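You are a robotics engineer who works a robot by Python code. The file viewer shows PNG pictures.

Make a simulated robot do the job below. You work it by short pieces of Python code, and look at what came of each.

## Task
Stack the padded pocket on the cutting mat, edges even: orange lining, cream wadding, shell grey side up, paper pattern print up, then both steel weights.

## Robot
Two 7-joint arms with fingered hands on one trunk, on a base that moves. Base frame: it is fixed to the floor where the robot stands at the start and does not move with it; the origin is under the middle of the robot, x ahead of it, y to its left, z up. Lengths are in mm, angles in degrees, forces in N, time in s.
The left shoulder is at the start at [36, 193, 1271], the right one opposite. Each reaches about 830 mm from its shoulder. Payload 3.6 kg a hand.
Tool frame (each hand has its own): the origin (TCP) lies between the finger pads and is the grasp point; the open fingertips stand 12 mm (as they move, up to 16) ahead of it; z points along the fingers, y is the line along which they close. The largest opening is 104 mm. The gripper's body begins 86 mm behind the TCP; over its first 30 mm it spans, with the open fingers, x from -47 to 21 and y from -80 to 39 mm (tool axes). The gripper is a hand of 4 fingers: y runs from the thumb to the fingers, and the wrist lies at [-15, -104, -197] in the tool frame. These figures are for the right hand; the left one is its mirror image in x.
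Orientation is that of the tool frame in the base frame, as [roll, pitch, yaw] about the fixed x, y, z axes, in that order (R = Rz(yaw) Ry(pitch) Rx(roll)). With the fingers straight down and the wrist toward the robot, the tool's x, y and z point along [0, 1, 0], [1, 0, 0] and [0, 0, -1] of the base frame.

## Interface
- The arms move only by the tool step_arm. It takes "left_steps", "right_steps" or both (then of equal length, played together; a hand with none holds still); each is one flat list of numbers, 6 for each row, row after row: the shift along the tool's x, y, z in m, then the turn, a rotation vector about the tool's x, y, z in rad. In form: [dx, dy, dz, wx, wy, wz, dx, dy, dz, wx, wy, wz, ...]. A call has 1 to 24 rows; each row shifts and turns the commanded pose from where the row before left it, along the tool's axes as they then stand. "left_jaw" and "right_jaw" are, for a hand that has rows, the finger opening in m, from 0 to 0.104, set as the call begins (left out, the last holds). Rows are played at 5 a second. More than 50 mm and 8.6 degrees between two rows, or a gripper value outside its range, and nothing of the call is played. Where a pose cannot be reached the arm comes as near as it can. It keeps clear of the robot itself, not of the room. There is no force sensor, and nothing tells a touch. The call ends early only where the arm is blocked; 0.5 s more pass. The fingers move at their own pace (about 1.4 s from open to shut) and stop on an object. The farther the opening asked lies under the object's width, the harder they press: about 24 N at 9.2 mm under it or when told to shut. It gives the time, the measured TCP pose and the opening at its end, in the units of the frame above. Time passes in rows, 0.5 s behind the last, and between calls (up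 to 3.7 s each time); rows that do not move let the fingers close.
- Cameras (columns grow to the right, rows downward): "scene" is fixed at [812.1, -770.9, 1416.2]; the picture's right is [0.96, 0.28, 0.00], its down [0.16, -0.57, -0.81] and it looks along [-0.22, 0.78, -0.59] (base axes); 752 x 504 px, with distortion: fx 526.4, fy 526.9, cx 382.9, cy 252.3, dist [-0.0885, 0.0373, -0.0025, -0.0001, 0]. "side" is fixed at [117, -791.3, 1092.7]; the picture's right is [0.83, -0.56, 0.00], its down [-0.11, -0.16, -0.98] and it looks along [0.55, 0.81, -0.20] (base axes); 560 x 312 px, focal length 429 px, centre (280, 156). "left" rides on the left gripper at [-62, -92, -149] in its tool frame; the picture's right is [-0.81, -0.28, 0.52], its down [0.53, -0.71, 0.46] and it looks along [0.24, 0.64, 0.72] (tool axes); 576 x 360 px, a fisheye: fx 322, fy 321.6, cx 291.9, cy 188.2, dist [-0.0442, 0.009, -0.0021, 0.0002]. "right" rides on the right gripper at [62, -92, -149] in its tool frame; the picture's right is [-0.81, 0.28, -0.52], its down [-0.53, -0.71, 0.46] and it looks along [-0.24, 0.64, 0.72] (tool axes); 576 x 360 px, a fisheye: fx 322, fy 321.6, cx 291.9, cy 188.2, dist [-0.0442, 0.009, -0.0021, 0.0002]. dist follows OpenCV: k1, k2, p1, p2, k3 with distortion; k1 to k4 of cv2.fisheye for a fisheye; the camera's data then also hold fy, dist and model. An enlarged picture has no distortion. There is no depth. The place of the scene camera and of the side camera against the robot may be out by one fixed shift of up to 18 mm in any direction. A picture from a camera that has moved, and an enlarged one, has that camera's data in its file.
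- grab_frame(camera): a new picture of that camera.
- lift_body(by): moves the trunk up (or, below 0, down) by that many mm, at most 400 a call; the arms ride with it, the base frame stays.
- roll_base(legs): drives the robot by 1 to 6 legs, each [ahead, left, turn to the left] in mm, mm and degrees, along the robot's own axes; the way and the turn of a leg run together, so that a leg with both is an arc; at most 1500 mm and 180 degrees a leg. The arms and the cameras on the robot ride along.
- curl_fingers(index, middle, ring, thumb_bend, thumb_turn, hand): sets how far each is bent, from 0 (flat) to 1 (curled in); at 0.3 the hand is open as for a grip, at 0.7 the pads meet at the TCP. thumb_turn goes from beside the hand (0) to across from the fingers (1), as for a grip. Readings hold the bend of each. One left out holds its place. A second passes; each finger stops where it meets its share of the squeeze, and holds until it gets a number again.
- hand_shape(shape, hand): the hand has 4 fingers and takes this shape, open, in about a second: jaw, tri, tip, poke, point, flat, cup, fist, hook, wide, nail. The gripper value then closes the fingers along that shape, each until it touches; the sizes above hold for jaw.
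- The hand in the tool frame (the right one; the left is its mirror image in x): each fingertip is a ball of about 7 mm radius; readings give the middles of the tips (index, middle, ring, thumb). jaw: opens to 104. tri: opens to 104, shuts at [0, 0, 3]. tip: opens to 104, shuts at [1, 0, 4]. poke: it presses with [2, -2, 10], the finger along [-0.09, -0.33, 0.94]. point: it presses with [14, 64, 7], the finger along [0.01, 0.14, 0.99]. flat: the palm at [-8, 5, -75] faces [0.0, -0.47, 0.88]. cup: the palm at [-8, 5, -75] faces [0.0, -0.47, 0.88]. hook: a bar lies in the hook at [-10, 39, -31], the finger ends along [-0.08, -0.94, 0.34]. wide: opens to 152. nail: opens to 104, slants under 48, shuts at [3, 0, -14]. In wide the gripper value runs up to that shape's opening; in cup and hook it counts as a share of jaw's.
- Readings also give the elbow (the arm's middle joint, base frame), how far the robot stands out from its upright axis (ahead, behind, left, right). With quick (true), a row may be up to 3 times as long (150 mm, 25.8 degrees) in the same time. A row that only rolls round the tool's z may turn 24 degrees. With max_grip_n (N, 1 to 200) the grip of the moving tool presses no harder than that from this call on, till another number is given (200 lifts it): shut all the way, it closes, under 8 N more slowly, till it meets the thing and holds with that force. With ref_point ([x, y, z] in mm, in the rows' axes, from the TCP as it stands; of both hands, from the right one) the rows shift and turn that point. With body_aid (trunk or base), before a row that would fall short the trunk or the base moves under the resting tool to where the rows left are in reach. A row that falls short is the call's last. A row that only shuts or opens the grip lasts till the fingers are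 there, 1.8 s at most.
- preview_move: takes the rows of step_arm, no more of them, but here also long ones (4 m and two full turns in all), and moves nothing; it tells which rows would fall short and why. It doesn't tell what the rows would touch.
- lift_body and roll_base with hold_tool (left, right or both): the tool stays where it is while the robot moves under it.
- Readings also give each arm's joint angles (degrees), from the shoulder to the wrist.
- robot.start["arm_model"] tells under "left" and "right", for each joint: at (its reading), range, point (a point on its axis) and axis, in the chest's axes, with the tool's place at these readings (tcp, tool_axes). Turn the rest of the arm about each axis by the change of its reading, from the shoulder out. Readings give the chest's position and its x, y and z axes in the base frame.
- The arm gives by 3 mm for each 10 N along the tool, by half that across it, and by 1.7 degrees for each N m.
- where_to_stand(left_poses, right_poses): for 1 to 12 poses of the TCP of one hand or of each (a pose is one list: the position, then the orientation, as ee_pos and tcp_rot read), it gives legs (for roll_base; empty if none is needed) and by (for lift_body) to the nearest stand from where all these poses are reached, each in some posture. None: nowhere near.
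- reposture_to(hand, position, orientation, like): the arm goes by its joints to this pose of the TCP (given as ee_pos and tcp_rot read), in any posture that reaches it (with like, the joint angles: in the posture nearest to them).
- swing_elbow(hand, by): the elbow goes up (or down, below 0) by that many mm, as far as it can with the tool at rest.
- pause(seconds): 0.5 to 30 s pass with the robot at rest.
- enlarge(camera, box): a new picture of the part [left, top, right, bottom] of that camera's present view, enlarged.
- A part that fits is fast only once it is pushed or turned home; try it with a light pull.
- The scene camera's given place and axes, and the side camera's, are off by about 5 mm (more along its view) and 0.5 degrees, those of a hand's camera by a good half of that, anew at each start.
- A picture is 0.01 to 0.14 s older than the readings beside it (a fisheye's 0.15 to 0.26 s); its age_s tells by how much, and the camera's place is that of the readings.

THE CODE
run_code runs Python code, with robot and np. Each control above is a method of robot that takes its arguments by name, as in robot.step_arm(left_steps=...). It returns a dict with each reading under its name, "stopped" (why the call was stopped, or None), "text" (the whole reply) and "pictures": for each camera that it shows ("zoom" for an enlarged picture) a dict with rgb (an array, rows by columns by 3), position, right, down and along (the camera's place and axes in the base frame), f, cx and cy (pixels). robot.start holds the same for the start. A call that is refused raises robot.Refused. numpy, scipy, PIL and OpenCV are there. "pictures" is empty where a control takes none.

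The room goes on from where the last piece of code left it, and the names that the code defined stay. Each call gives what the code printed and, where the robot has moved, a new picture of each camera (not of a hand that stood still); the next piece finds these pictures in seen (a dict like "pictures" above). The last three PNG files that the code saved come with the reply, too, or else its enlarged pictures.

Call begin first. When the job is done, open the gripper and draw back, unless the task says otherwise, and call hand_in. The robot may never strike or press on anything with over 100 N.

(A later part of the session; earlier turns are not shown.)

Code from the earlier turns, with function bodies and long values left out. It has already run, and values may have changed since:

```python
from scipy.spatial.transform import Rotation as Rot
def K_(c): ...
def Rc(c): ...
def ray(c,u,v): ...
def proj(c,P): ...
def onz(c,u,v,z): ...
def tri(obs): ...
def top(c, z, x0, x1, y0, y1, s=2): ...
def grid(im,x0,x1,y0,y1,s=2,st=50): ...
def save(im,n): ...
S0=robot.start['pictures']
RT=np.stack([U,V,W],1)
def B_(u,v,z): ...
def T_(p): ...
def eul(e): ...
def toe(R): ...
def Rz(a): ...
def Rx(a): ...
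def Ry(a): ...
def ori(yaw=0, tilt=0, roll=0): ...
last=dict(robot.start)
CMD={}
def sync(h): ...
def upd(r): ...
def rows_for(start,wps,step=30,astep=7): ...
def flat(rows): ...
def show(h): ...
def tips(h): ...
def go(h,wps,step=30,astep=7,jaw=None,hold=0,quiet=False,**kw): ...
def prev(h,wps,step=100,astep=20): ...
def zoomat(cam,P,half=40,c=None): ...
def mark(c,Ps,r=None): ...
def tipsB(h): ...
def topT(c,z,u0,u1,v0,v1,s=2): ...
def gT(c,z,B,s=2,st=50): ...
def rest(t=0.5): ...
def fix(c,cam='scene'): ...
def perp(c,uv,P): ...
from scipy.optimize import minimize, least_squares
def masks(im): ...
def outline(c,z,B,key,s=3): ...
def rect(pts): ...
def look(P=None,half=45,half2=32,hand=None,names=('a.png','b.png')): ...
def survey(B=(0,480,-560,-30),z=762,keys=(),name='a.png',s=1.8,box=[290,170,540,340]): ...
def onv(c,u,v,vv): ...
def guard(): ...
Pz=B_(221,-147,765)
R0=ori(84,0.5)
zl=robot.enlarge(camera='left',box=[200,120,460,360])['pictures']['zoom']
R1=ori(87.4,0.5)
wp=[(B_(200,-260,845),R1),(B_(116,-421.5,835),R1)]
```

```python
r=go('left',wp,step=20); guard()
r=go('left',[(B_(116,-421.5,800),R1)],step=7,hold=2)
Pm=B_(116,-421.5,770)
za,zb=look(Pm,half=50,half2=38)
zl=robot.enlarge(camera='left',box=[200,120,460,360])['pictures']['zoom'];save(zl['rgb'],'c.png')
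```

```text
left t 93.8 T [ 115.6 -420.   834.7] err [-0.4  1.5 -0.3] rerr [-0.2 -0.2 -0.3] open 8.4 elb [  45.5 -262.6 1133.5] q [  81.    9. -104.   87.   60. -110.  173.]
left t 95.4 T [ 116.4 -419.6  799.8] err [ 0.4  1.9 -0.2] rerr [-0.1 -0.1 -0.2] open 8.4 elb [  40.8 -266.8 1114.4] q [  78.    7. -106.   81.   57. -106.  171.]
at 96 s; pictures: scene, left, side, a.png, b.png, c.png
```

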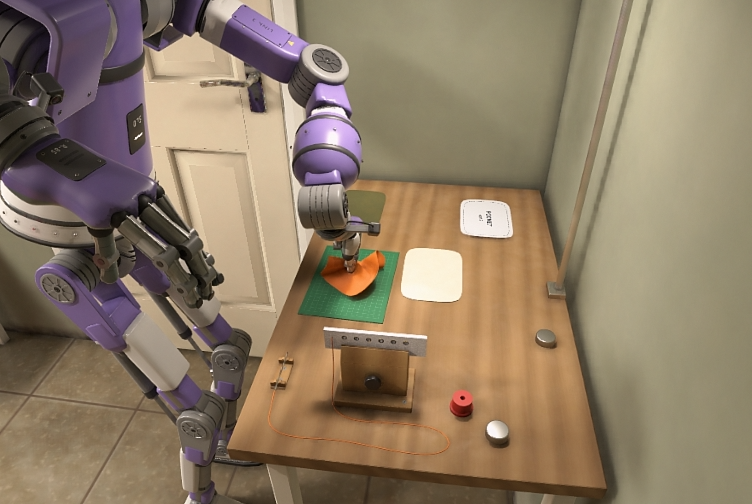

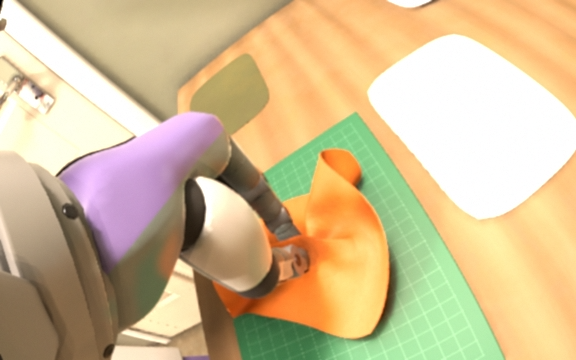

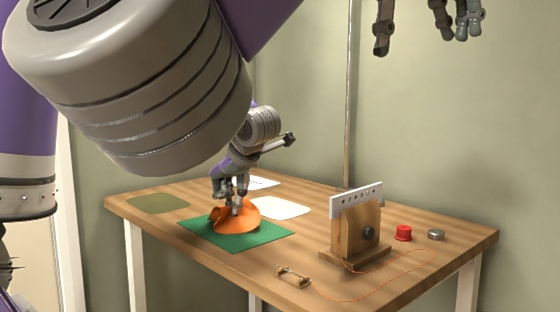

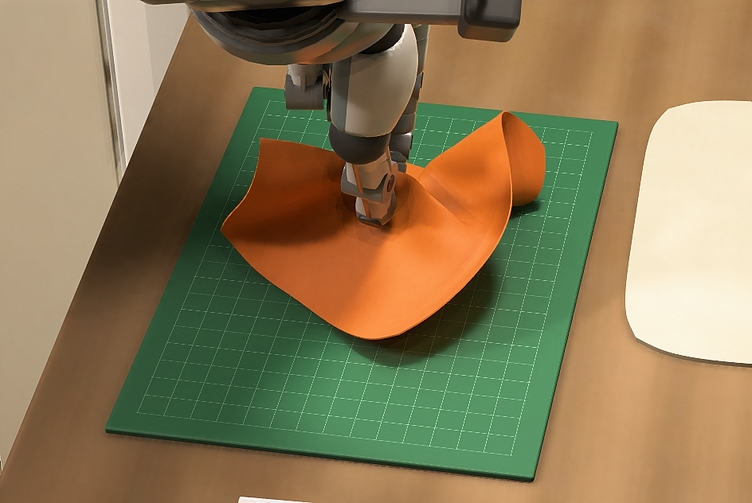

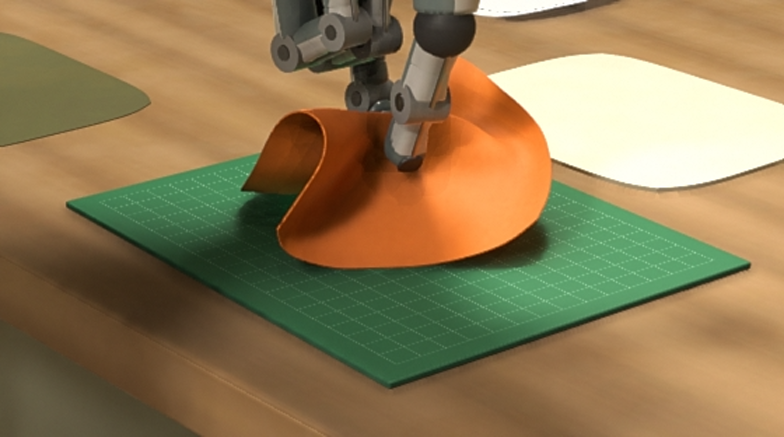

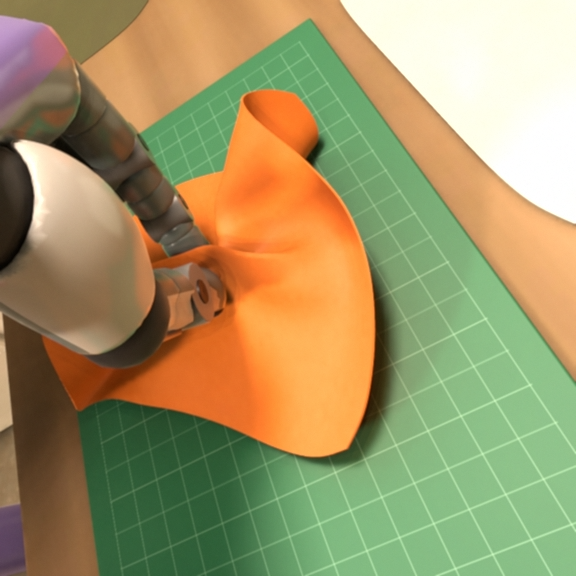

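```python
r=go('left',[(B_(116,-422.5,775),R1)],step=4,hold=1)
print(tips('left')[[0,3]])
za,zb=look(Pm,half=50,half2=38,names=('a.png','b.png'))
r=go('left',[],jaw=66,hold=6)
print(tips('left')[[0,3]])
za,zb=look(Pm,half=50,half2=38,names=('c.png','b.png'))
```

```text
left t 97.3 T [ 115.9 -421.4  773.9] err [-0.1  1.1 -1.1] rerr [-0.2 -0.2 -0.2] open 8.4 elb [  30.8 -276.2 1101. ] q [  75.    5. -107.   76.   55. -103.  170.]
[[ 118.4 -414.3  771.5]
 [ 115.5 -429.3  772.3]]
left t 100.6 T [ 116.1 -421.3  773.8] err [ 0.1  1.2 -1.2] rerr [-0.1 -0.2 -0.3] open 26.7 elb [  30.8 -276.2 1101. ] q [  75.    5. -107.   76.   55. -103.  170.]
[[ 116.9 -403.9  771. ]
 [ 115.6 -441.5  771.6]]
at 101 s; pictures: scene, left, side, a.png, c.png, b.png
```

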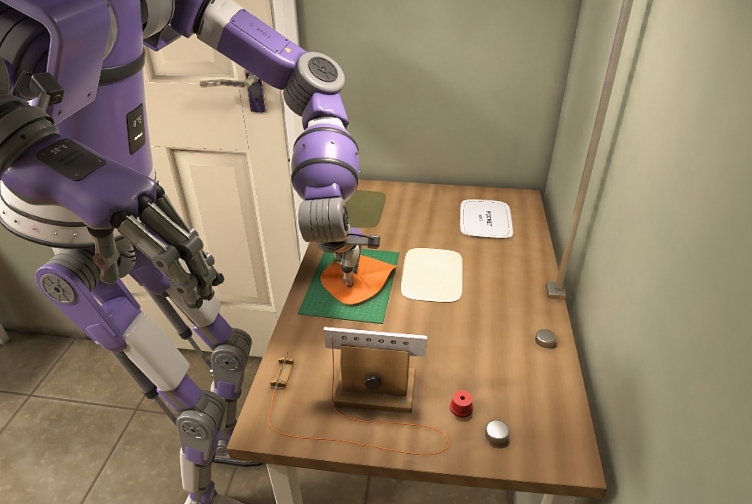

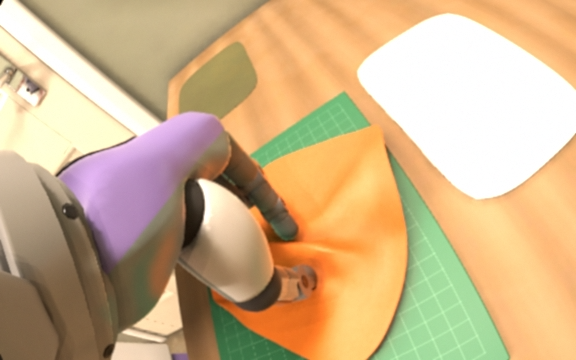

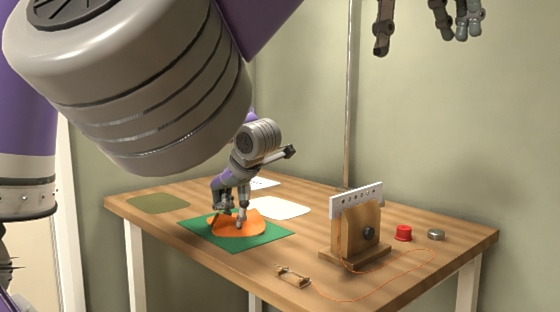

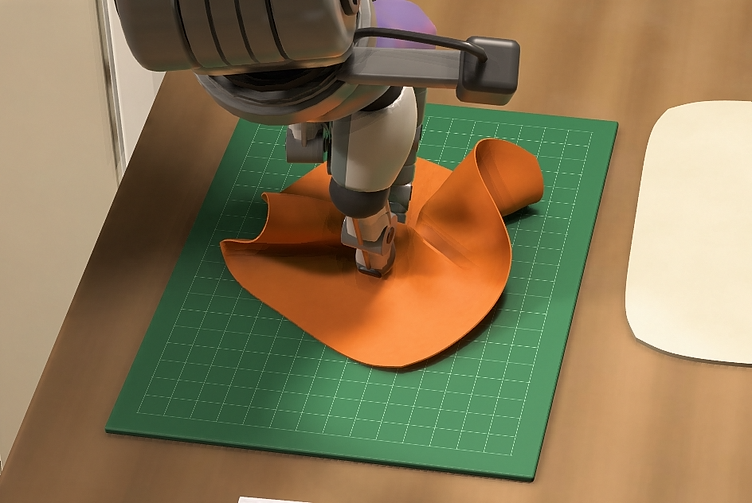

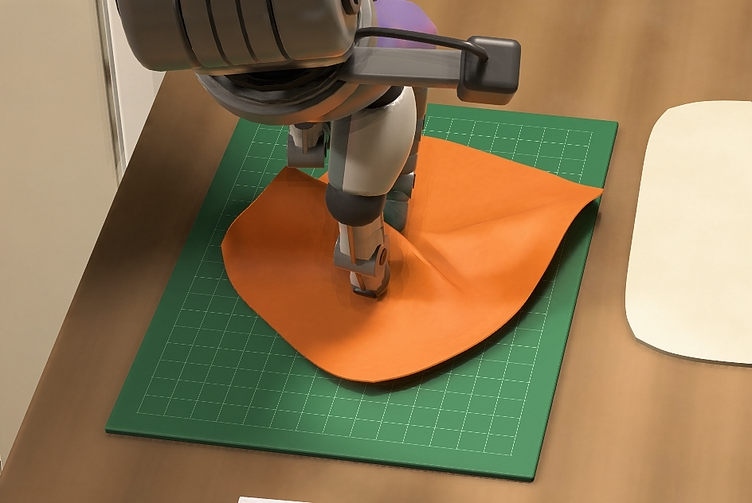

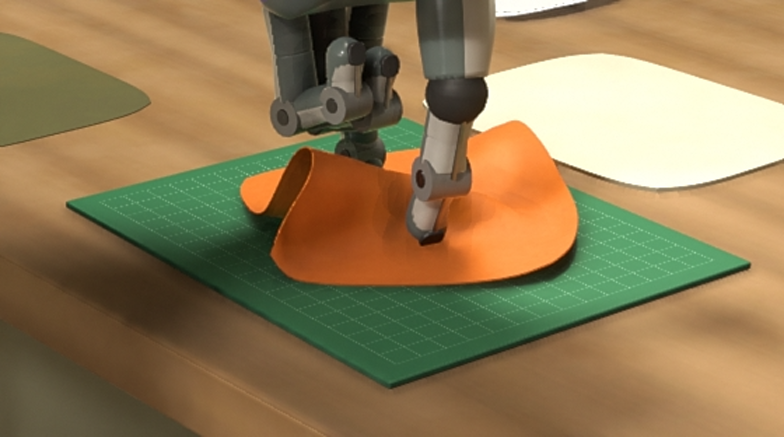

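```python
r=go('left',[(B_(116,-422.5,778),R1)],step=1,hold=3)
print(tips('left')[[0,3]])
za,zb=look(Pm,half=50,half2=38,names=('a.png','b.png'))
r=go('left',[(B_(116,-422.5,830),R1)],step=8,hold=3)
za,zb=look(Pm,half=50,half2=38,names=('c.png','b.png'))
```

```text
left t 102.3 T [ 116.9 -421.4  776.9] err [ 0.9  1.1 -1.1] rerr [-0.2 -0.2 -0.3] open 18.5 elb [  28.1 -276.4 1103. ] q [  75.    5. -107.   76.   55. -103.  170.]
[[ 117.6 -406.7  773.1]
 [ 116.1 -440.7  774.4]]
left t 104.5 T [ 116.  -422.2  828.5] err [-0.   0.3 -1.5] rerr [-0.2 -0.2 -0.2] open 67.5 elb [  45.9 -262.5 1126.4] q [  80.    8. -104.   86.   59. -109.  172.]
at 105 s; pictures: scene, left, side, a.png, c.png, b.png
```

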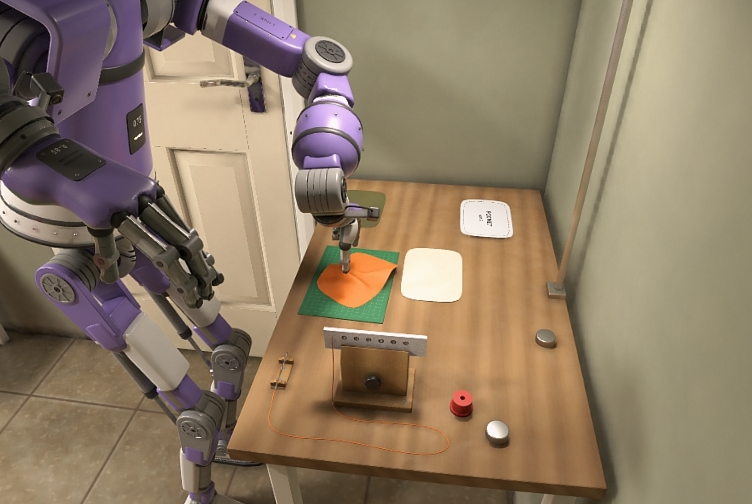

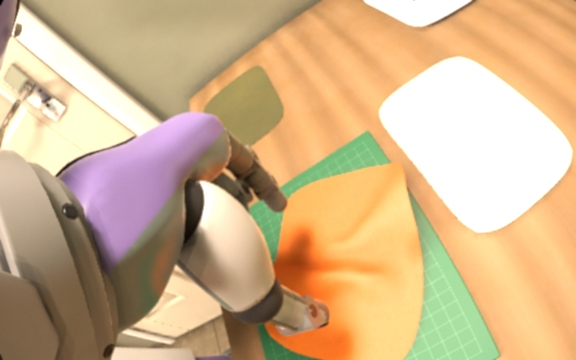

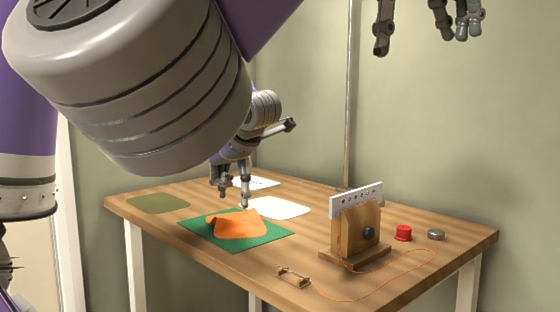

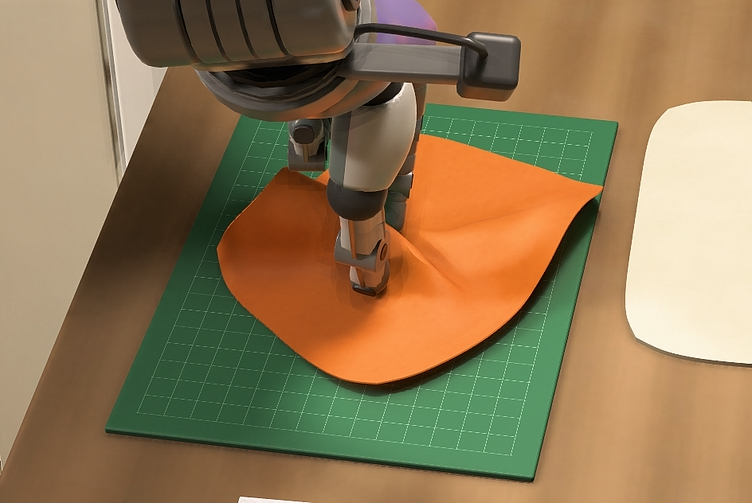

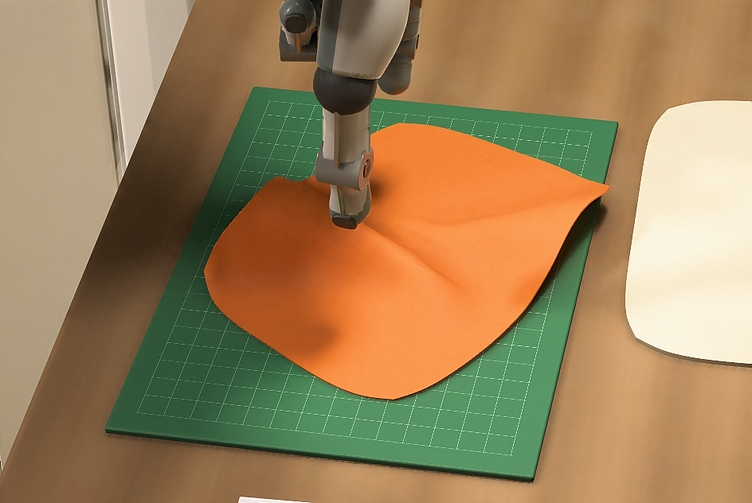

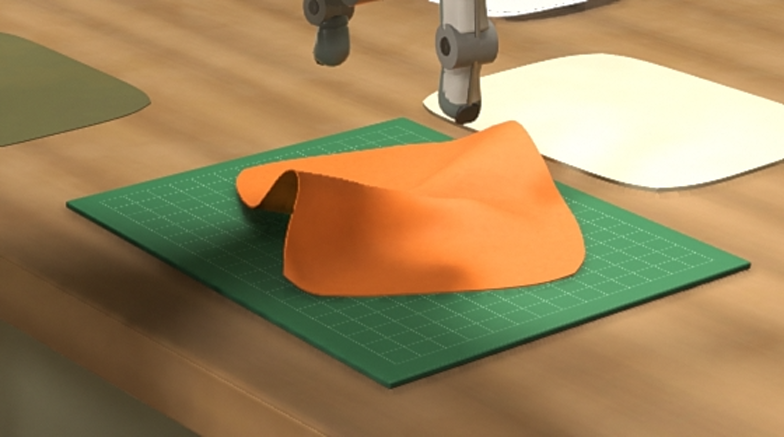

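```python
rest(4)
r=go('left',[(B_(130,-330,850),R1)],step=20,hold=2)
za,zb=look(Pm,half=50,half2=38,names=('a.png','b.png'))
BM=(0,240,-560,-280)
save(gT(za,764.5,BM,3),'c.png')
```

```text
left t 110.1 T [ 130.5 -329.7  848.9] err [ 0.5  0.3 -1.1] rerr [-0.1 -0.2 -0.2] open 67.6 elb [  38.1 -178.5 1158.1] q [  85.   24. -106.   97.   58. -107.  168.]
at 110 s; pictures: scene, left, side, a.png, b.png, c.png
```

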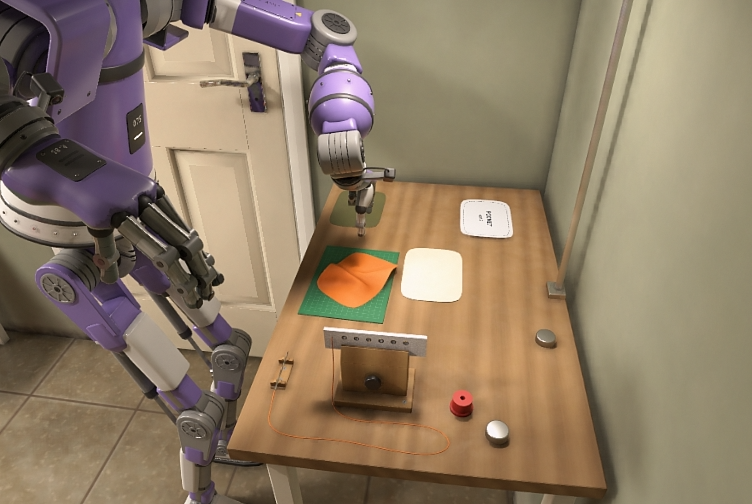

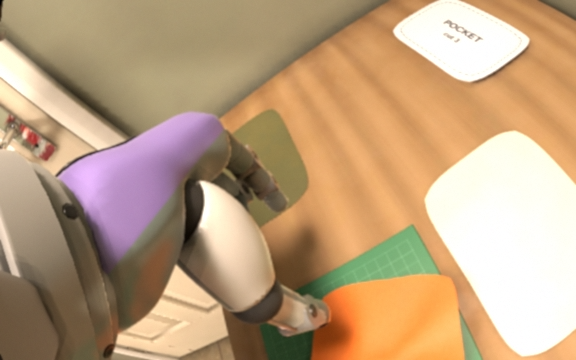

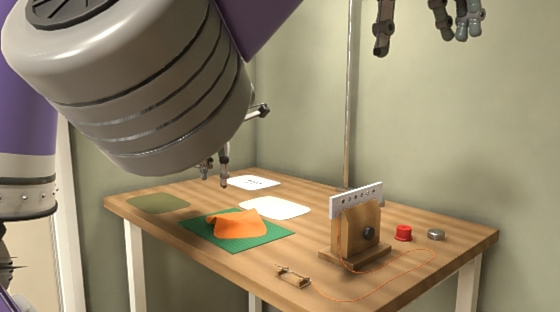

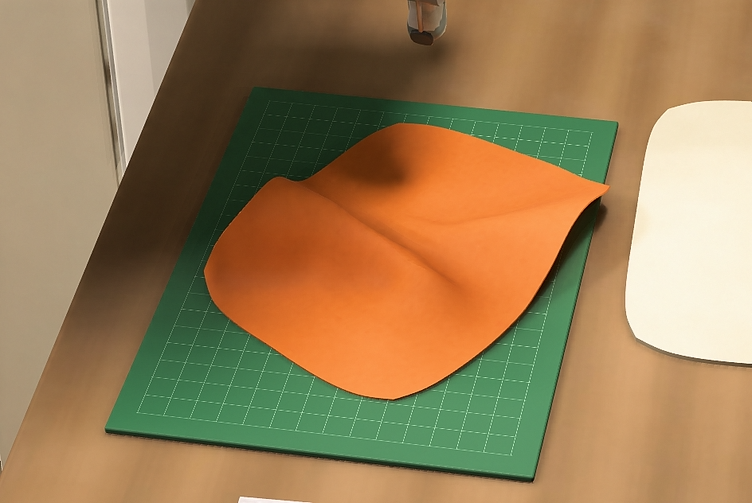

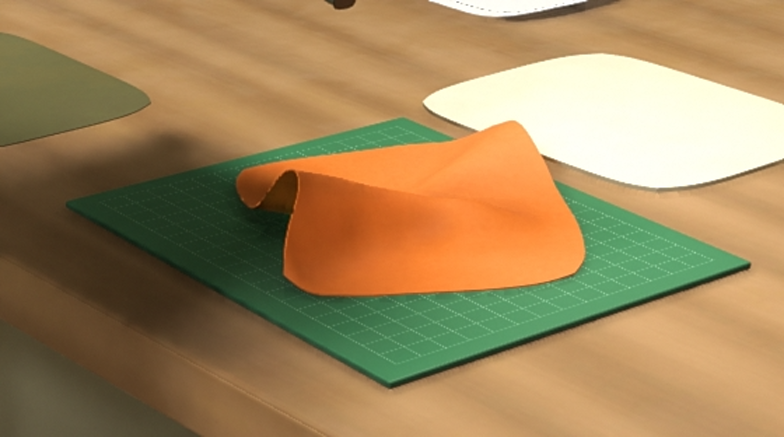

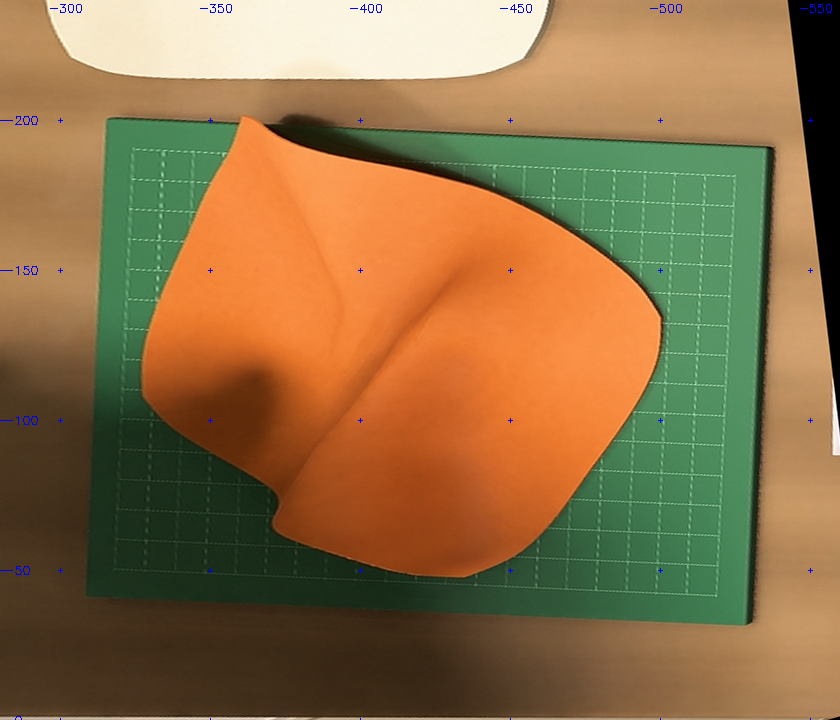

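```python
AM=robot.start['arm_model']
def fk(h,q,chest=None):
    m=AM[h]; R=np.eye(3); t=np.zeros(3); pts=[]
    for i in range(7):
        a=np.array(m['axis'][i]);a/=np.linalg.norm(a); p=np.array(m['point'][i])
        pts.append(R@p+t)
        Ri=Rot.from_rotvec(a*np.radians(q[i]-m['at'][i])).as_matrix()
        t=R@(p-Ri@p)+t; R=R@Ri
    tcp=R@np.array(m['tcp'])+t; Rt=R@np.array(m['tool_axes']).T
    cp,C=chest if chest else (np.array(last['chest position']),np.array(last['chest axes']).T)
    return cp+C@tcp, C@Rt, cp+np.array(pts)@C.T
def ik(h,p,R,like,w=0.02,chest=None):
    rg=np.array(AM[h]['range']); like=np.array(like,float)
    def f(q):
        a,b,_=fk(h,q,chest); return np.r_[a-p,200*Rot.from_matrix(R.T@b).as_rotvec(),w*(q-like)]
    s=least_squares(f,np.clip(like,rg[:,0]+3,rg[:,1]-3),bounds=(rg[:,0]+2,rg[:,1]-2))
    return s.x,np.linalg.norm(s.fun[:6])
p,R,pts=fk('left',last['left_joint angles']); print(p-last['left_ee_pos'],pts[3]-last['left_elbow'])
q0=np.array(last['left_joint angles'])
q1,e=ik('left',B_(190,-350,880),ori(-30,0),[25,15,-20,100,20,-65,-10]);print(q1,e)
for s in np.linspace(0,1,9):
    p,R,pts=fk('left',q0+(q1-q0)*s); print(T_(p),T_(pts[3]),T_(pts[5]),RT.T@R[:,2])
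```

```text
[0.2 1.1 0.1] [ 1.7  2.3 -2.5]
[ 27.2  17.9 -16.  110.2  26.6 -77.8  -6.8] 0.0024093872288408367
[ 130.8 -328.6  849. ] [  40.1 -176.5 1155.6] [ 110.5 -434.6 1045. ] [ 0.  0. -1.]
[ 113.5 -396.5  843.6] [  27.6 -181.3 1126.3] [ 103.9 -452.6 1060. ] [-0.2 -0.2 -1. ]
[ 102.9 -449.3  852.2] [  11.6 -185.1 1098.6] [ 102.5 -459.1 1075.8] [-0.4 -0.3 -0.9]
[ 101.9 -483.5  867.8] [  -7.7 -188.  1072.7] [ 105.3 -454.  1089.5] [-0.4 -0.3 -0.8]
[ 111.3 -497.7  883.4] [ -30.2 -189.8 1049.1] [ 110.8 -437.8 1099. ] [-0.5 -0.3 -0.8]
[ 129.3 -491.5  894.1] [ -55.8 -190.8 1027.8] [ 116.5 -411.2 1102.5] [-0.4 -0.3 -0.9]
[ 152.2 -464.6  896.9] [ -84.3 -190.9 1009.4] [ 119.6 -375.7 1099.6] [-0.3 -0.2 -0.9]
[ 174.7 -417.2  891.6] [-115.6 -190.4  994.1] [ 117.3 -332.9 1090.7] [-0.2 -0.1 -1. ]
[ 190. -350.  880.] [-149.4 -189.4  982.4] [ 107.  -284.8 1077.3] [ 0.  0. -1.]
at 110 s; pictures: none, as the robot has not moved
```

```python
def repo(h,p,R,like):
    r=upd(robot.reposture_to(hand=h,position=[float(x) for x in p],orientation=[float(x) for x in toe(R)],like=[float(x) for x in like]))
    sync(h); show(h); return r
r=repo('left',B_(190,-350,880),ori(-30,0),q1)
for h,P_,y,lk in [('left',(116,-380,772),-90,[25,15,-20,100,20,-65,-60]),('left',(116,-420,772),-120,[25,15,-20,100,20,-65,-60]),('right',(100,-470,772),90,[25,15,-20,100,20,-65,-60]),('right',(100,-470,772),45,[25,15,-20,100,20,-65,-30]),('right',(100,-470,772),0,[25,15,-20,100,20,-65,0])]:
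    q,e=ik(h,B_(*P_),ori(y,0),lk); _,_,pts=fk(h,q); print(h,y,np.round(q),round(e,1),T_(pts[3]),T_(pts[5]))
P,e=tri([(za,607,187),(zb,515/1.4,121/1.4)]);print('corner',T_(P),e)
P,e=tri([(za,275,178),(zb,298/1.4,171/1.4)]);print('ridge',T_(P),e)
P,e=tri([(fix(S0['scene']),324,330),(fix(S0['side'],'side'),330,197)]);print('vise',T_(P),e)
P,e=tri([(fix(S0['scene']),427,337),(fix(S0['side'],'side'),382,182)]);print('vise',T_(P),e)
```

```text
left t 113.7 T [ 190.2 -349.9  879. ] err [0. 0. 0.] rerr [0. 0. 0.] open 67.6 elb [-150.3 -185.8  981.4] q [ 27.  19. -16. 110.  27. -77.  -6.]
left -90 [ 27.  14. -16.  88.  52. -84. -75.] 0.0 [-150.5 -208.1  976. ] [ 131.  -275.6  969.3]
left -120 [ 38.   8. -24.  74.  52. -97. -97.] 0.0 [ -92.3 -244.7  992.1] [ 181.2 -337.   969.3]
right 90 [ 26.   6. -24.  89.  44. -81. -67.] 0.0 [-152.3 -685.6  968.1] [ 115.  -574.4  969.3]
right 45 [ 13.   5. -25. 103.  16. -63. -21.] 0.0 [-224.4 -678.8  957.4] [  36.8 -554.4  969.3]
right 0 [  7.  -4. -30. 104. -27. -65.  31.] 0.0 [-258.  -624.4  960.4] [  -4.4 -484.9  969.3]
corner [ 203.4 -387.   781.1] [2.2 2.2]
ridge [  75.5 -417.8  797.9] [1.7 1.7]
vise [ 123.6 -686.3  887.7] [1.3 1.3]
vise [ 273.1 -687.   888.8] [1.2 1.2]
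at 114 s; pictures: scene, left, side
```

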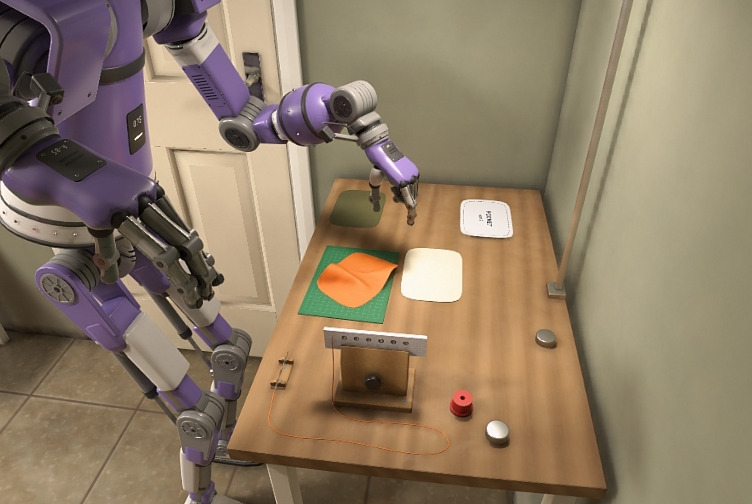

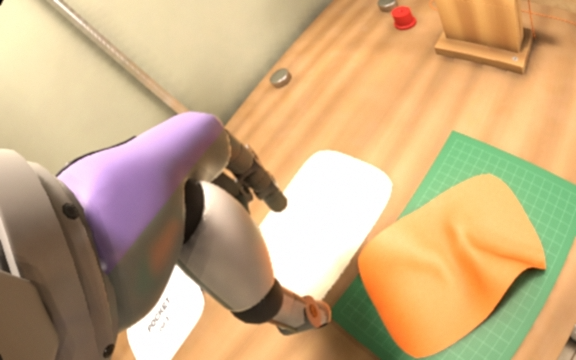

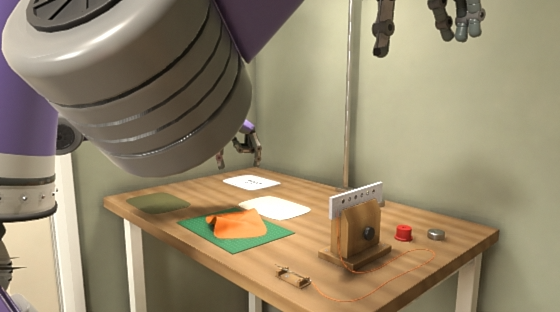

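```python
upd(robot.hand_shape(shape='poke',hand='left')); upd(robot.hand_shape(shape='poke',hand='right'))
print(last['left_fingertips'],last['right_fingertips'],last['left_opening'])
OFF={h:np.array(last[h+'_fingertips'][0]) for h in('left','right')}
def tp(h,u,v,z,R): return (B_(u,v,z)-R@OFF[h],R)
RL=ori(-50,15); RR=ori(50,15)
q0=np.array(last['right_joint angles'])
p,_=tp('right',90,-490,880,RR)
q1,e=ik('right',p,RR,[13,15,-15,105,20,-65,-21]);print(q1,e)
for s in np.linspace(0,1,7):
    p_,R,pts=fk('right',q0+(q1-q0)*s); print(T_(p_),T_(pts[3]),T_(pts[5]),RT.T@R[:,2])
```

```text
[[-3.1, 0.2, 2.7], [9.0, -4.3, -46.4], [25.0, -6.8, -55.1], [-5.9, -2.7, -41.4]] [[2.2, 6.7, 4.9], [-8.5, -3.1, -40.6], [-24.5, -6.7, -51.8], [10.2, 0.2, -38.7]] 0.0
[  7.5  16.3 -18.9 126.3  33.5 -63.5 -24.2] 0.003125048289368481
[  29.3 -881.2 1129. ] [-310.2 -916.2 1101. ] [-109.1 -872.2 1304.5] [ 0.2 -0.  -1. ]
[  49.3 -858.8 1069.3] [-305.7 -894.9 1071. ] [ -80.2 -872.1 1251.2] [ 0.1  0.  -1. ]
[  67.7 -818.5 1010.7] [-298.5 -870.  1043. ] [ -52.9 -854.7 1195.6] [ 0.1  0.1 -1. ]
[  82.9 -759.7  958.3] [-288.8 -841.7 1017.8] [ -28.7 -819.2 1142.9] [ 0.1  0.1 -1. ]
[  92.9 -684.1  917.2] [-277.3 -810.6  996.3] [  -9.8 -766.4 1098. ] [ 0.1  0.1 -1. ]
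[  95.1 -594.9  891.3] [-264.4 -777.4  979.1] [   0.9 -699.5 1065.2] [ 0.1  0.2 -1. ]
[  86.7 -497.3  883. ] [-250.8 -742.7  966.6] [   0.6 -623.3 1046.6] [ 0.2  0.2 -1. ]
at 117 s; pictures: scene, right, left, side
```

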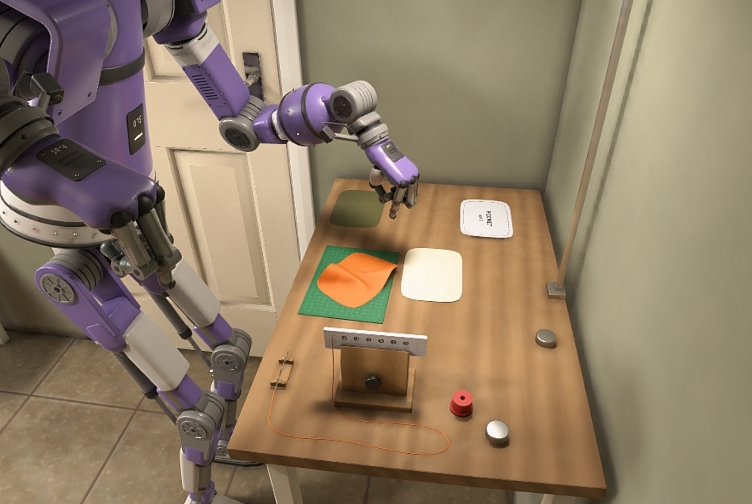

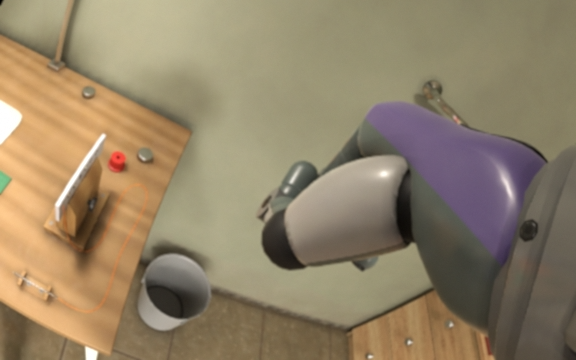

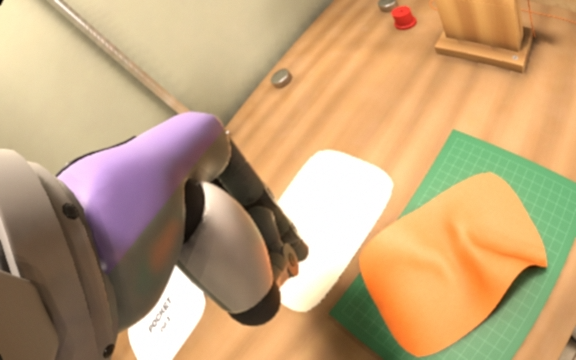

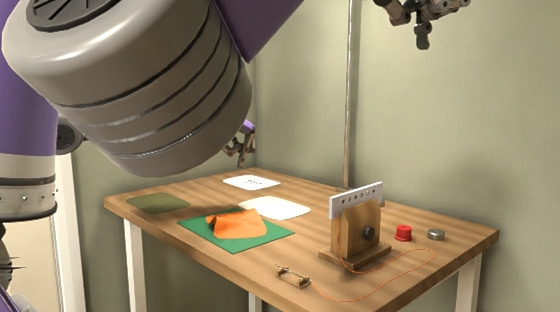

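```python
rest(1)
OFF={h:np.array(last[h+'_fingertips'][0]) for h in('left','right')};print(OFF)
r=go('left',[tp('left',160,-340,850,RL)],step=25); guard()
p,_=tp('right',60,-560,960,RR)
q1,e=ik('right',p,RR,[13,20,-10,125,30,-70,-21]);print(q1,e)
r=repo('right',p,RR,q1)
r=go('right',[tp('right',90,-480,880,RR),tp('right',98,-462,805,RR)],step=20)
r=go('left',[tp('left',149,-364,805,RL)],step=20,hold=1); guard()
print(tips('left')[0],tips('right')[0])
za,zb=look(Pm,half=50,half2=38)
```

```text
{'left': array([-3.1,  0.2,  2.7]), 'right': array([1.4, 0.2, 2.7])}
left t 119.0 T [ 160.6 -336.4  855.1] err [-1.2  0.9  2.5] rerr [0.4 0.2 0.1] open 0.0 elb [-199.6 -132.5  994.1] q [ 17.  29. -13. 107.  58. -56. -38.]
[  5.7  24.6  -5.2 142.   46.5 -75.4 -19.1] 0.0036889211678503117
right t 121.4 T [  60.8 -561.4  963.4] err [0. 0. 0.] rerr [0. 0. 0.] open 0.0 elb [-252.9 -803.7  993. ] q [  6.  27.  -7. 142.  47. -73. -17.]
right t 123.7 T [  97.1 -462.5  806.4] err [-1.4  1.1 -1.2] rerr [-0.   0.1  0.1] open 0.0 elb [-246.1 -718.2  963.3] q [  9.  13. -25. 110.  31. -50. -29.]
left t 124.7 T [ 150.5 -361.2  809.2] err [-0.3  0.1  1.6] rerr [0.5 0.1 0. ] open 0.0 elb [-209.9 -150.   985.6] q [ 15.  26. -16. 102.  55. -50. -41.]
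[ 148.7 -363.9  806.6] [  96.5 -461.2  804.3]
at 125 s; pictures: scene, right, left, side, a.png, b.png
```

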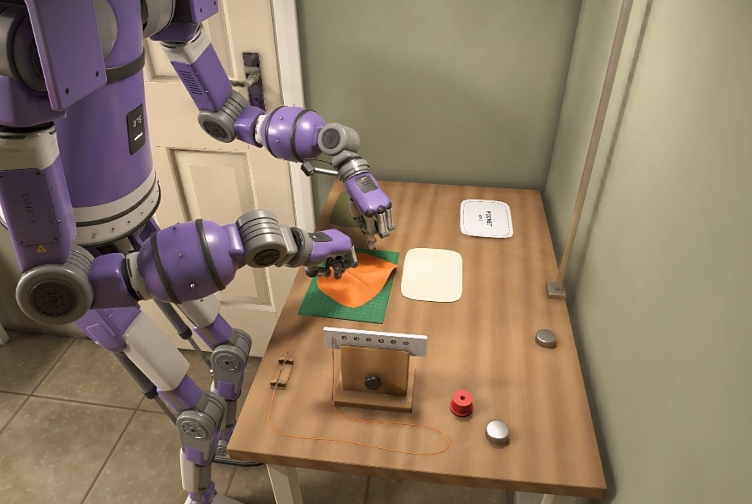

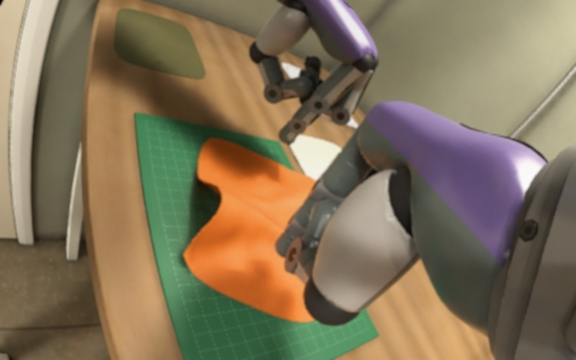

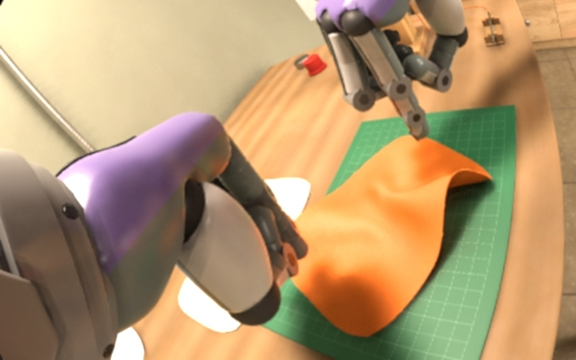

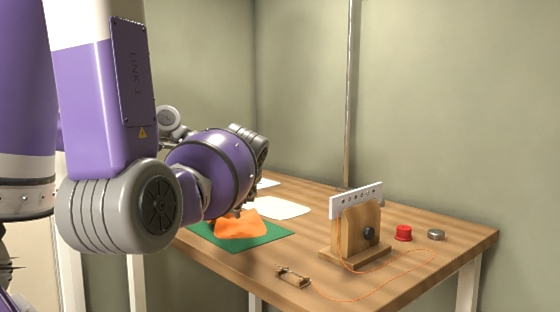

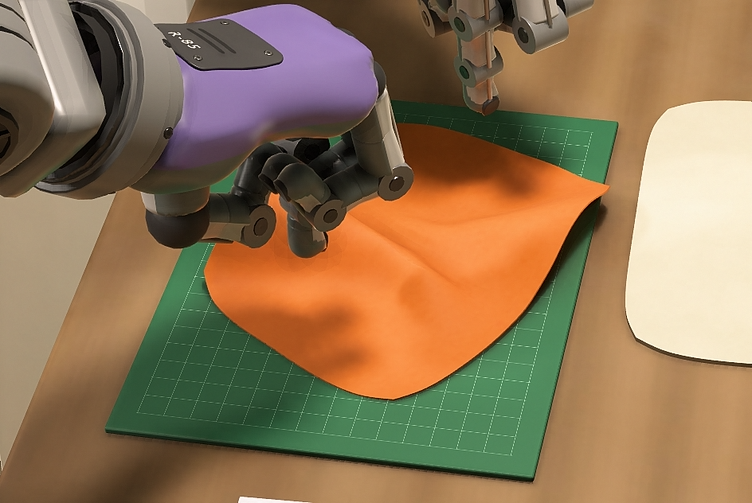

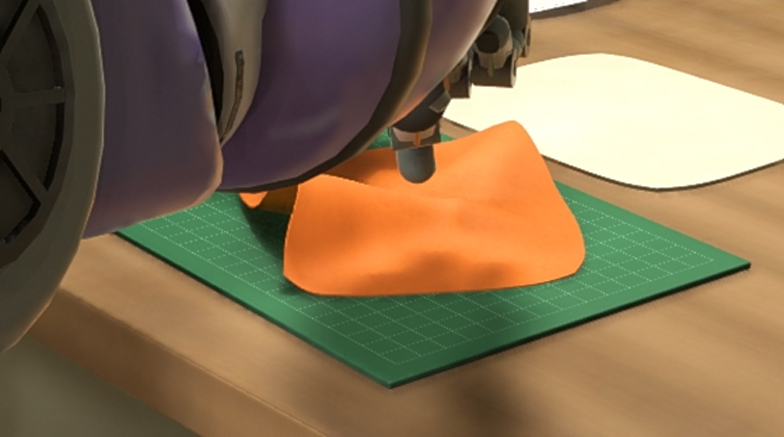

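```python
def go2(wl,wr,n,hold=0,**kw):
    def mk(h,w):
        p,R=CMD[h]; p1,R1=np.array(w[0],float),(w[1] if w[1] is not None else R)
        rv=Rot.from_matrix(R.T@R1).as_rotvec(); dR=Rot.from_rotvec(rv/n).as_matrix(); rows=[]
        for i in range(n): rows.append(list(R.T@(p1-p)/n/1000)+list(rv/n)); R=R@dR
        return rows+[[0]*6]*hold,(p1,R1)
    a,ea=mk('left',wl); b,eb=mk('right',wr)
    r=upd(robot.step_arm(left_steps=flat(a),right_steps=flat(b),**kw))
    if r['stopped']:
        sync('left');sync('right');show('left');show('right');raise RuntimeError('stopped')
    CMD['left']=ea;CMD['right']=eb; show('left');show('right'); print('tips',tips('left')[0],tips('right')[0]); return r
r=go2(tp('left',149,-362,780,RL),tp('right',97,-464,780,RR),5)
r=go2(tp('left',149,-362,768.5,RL),tp('right',97,-464,769.5,RR),6,hold=1)
za,zb=look(Pm,half=50,half2=38,names=('a.png','b.png'))
r=go2(tp('left',148,-355,768.5,RL),tp('right',96,-472,769.5,RR),6,hold=1)
za,zb=look(Pm,half=50,half2=38,names=('c.png','b.png'))
```

```text
left t 126.1 T [ 149.6 -358.5  784.2] err [-1.2  0.8  1.6] rerr [ 0.5 -0.   0.1] open 0.0 elb [-210.4 -154.6  984.8] q [ 15.  25. -17.  97.  58. -47. -46.]
right t 126.1 T [  96.1 -464.8  782.8] err [-1.4  0.7  0.2] rerr [-0.   0.1  0.1] open 0.0 elb [-248.3 -725.   963.7] q [  9.  13. -26. 105.  33. -45. -32.]
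tips [ 147.8 -361.2  781.6] [  95.6 -463.3  780.2]
left t 127.7 T [ 150.2 -359.7  773.2] err [-0.6 -0.4  2.1] rerr [0.4 0.1 0. ] open 0.0 elb [-210.9 -158.4  983.7] q [ 15.  24. -17.  95.  59. -46. -49.]
right t 127.7 T [  95.7 -465.6  773.5] err [-1.8 -0.   1.4] rerr [-0.2  0.1  0.1] open 0.0 elb [-245.7 -722.8  965.4] q [  9.  14. -26. 103.  34. -43. -33.]
tips [ 148.6 -360.8  770.2] [  95.2 -464.   770.9]
left t 129.6 T [ 149.2 -353.8  774.1] err [-0.6 -1.5  3. ] rerr [0.2 0.1 0. ] open 0.0 elb [-213.5 -155.   982.1] q [ 15.  25. -16.  95.  60. -46. -50.]
right t 129.6 T [  94.3 -474.6  772.7] err [-2.2 -1.   0.6] rerr [-0.2  0.2  0.1] open 0.0 elb [-246.8 -732.7  966. ] q [  8.  15. -26. 104.  36. -43. -33.]
tips [ 149.2 -356.8  772.2] [  93.8 -471.7  769. ]
at 130 s; pictures: scene, right, left, side, a.png, c.png, b.png
```

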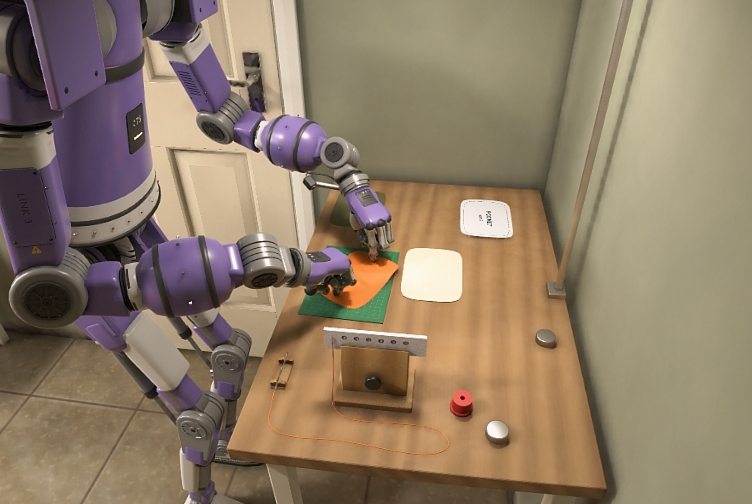

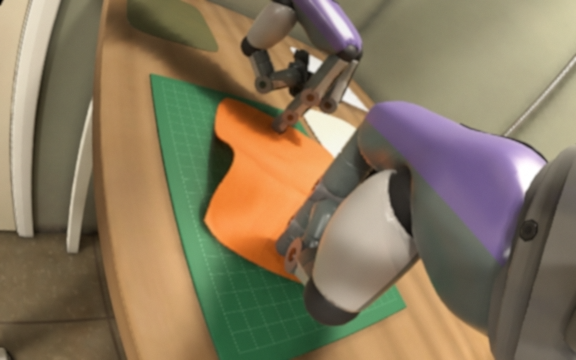

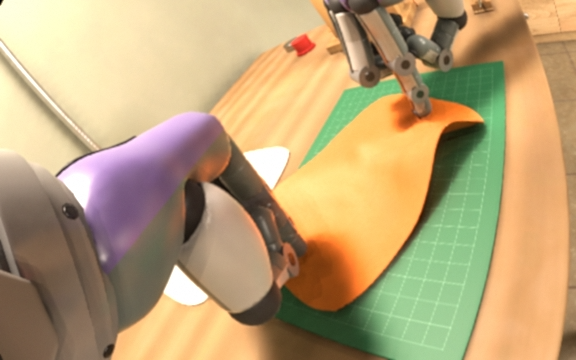

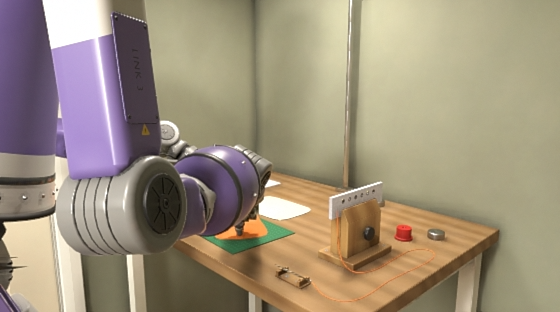

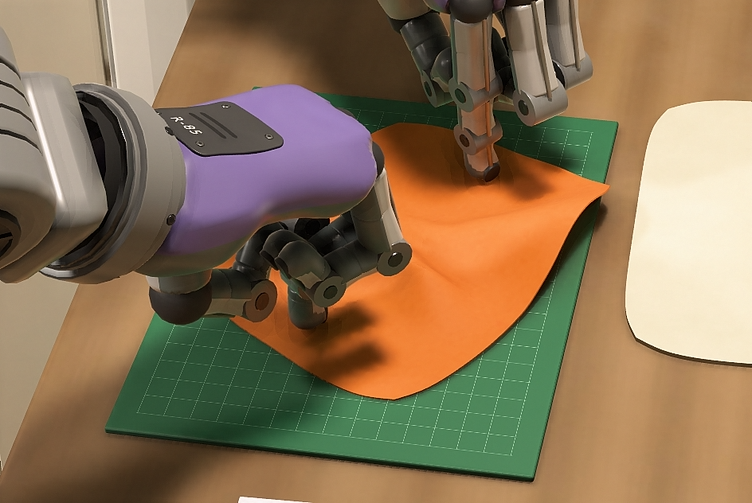

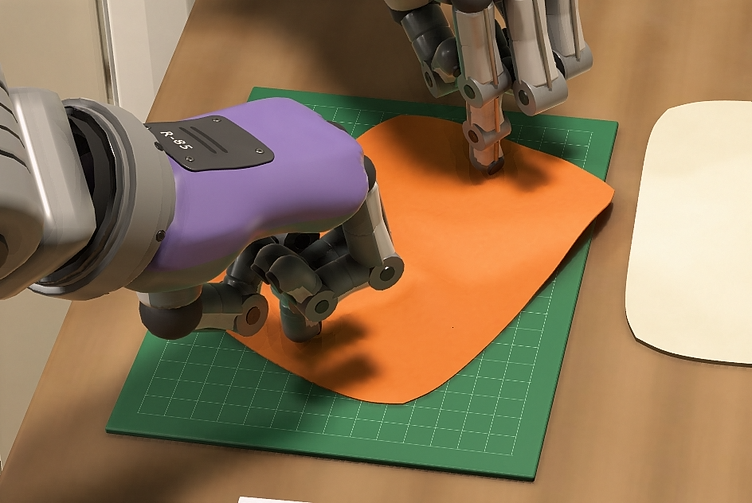

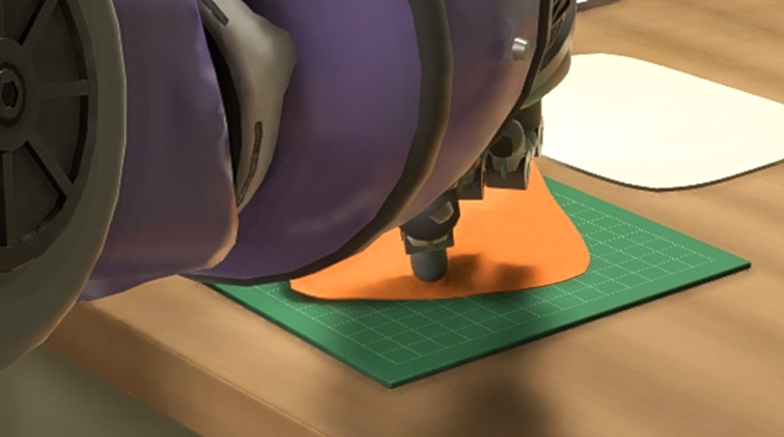

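```python
r=go2(tp('left',136,-352,768.5,RL),tp('right',104,-483,769.5,RR),10)
r=go2(tp('left',120,-351,768.5,RL),tp('right',115,-488,769.5,RR),10,hold=1)
za,zb=look(Pm,half=50,half2=38,names=('a.png','b.png'))
r=go2(tp('left',120,-351,800,RL),tp('right',115,-488,800,RR),8,hold=1)
r=go2(tp('left',160,-330,850,ori(-30,15)),tp('right',20,-560,880,RR),8,hold=2)
za,zb=look(Pm,half=50,half2=38,names=('b.png','d.png'))
save(gT(za,764.5,BM,3),'c.png')
```

```text
left t 132.1 T [ 136.9 -350.5  773.7] err [-0.9 -1.2  2.6] rerr [ 0.4 -0.1  0.1] open 0.0 elb [-225.5 -150.4  986.8] q [ 13.  26. -16.  97.  60. -45. -49.]
right t 132.1 T [ 103.1 -483.6  771.5] err [-1.4  1.  -0.6] rerr [-0.2  0.1  0.2] open 0.0 elb [-239.2 -740.5  967.7] q [ 10.  16. -26. 103.  38. -42. -34.]
tips [ 136.2 -353.1  771.1] [ 102.6 -480.8  767.8]
left t 134.7 T [ 119.1 -348.5  773.2] err [-2.7 -0.2  2.1] rerr [ 0.5 -0.1  0.1] open 0.0 elb [-237.7 -143.7  988.3] q [  9.  27. -16. 100.  60. -45. -49.]
right t 134.7 T [ 114.1 -488.7  772.8] err [-1.4  0.8  0.7] rerr [-0.2  0.   0.2] open 0.0 elb [-231.3 -743.1  968. ] q [ 12.  17. -25. 101.  40. -42. -35.]
tips [ 110.5 -344.7  771.6] [ 106.1 -491.1  770.8]
left t 137.0 T [ 121.4 -347.2  803.8] err [-0.4  1.2  1.2] rerr [ 0.5  0.  -0. ] open 0.0 elb [-239.8 -136.9  990.4] q [  9.  28. -14. 106.  57. -48. -43.]
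right t 137.0 T [ 114.5 -489.2  801.4] err [-1.   0.4 -1.2] rerr [0.1 0.1 0.1] open 0.0 elb [-231.4 -740.9  968. ] q [ 11.  17. -24. 107.  37. -48. -31.]
tips [ 119.3 -348.4  801.3] [ 112.7 -487.1  798.4]
left t 139.2 T [ 159.9 -325.6  854.4] err [-0.9  1.3  1.8] rerr [0.6 0.  0.2] open 0.0 elb [-241.7 -179.5  975.4] q [  9.  20.  -7. 115.  34. -55. -19.]
right t 139.2 T [  19.3 -563.2  881.7] err [-1.2 -1.6 -0.9] rerr [0.1 0.1 0.1] open 0.0 elb [-323.9 -817.8 1016.4] q [ -9.  31. -11. 136.  43. -53. -25.]
tips [ 158.4 -327.4  851.9] [  17.5 -561.1  878.7]
at 139 s; pictures: scene, right, left, side, b.png, d.png, c.png
```

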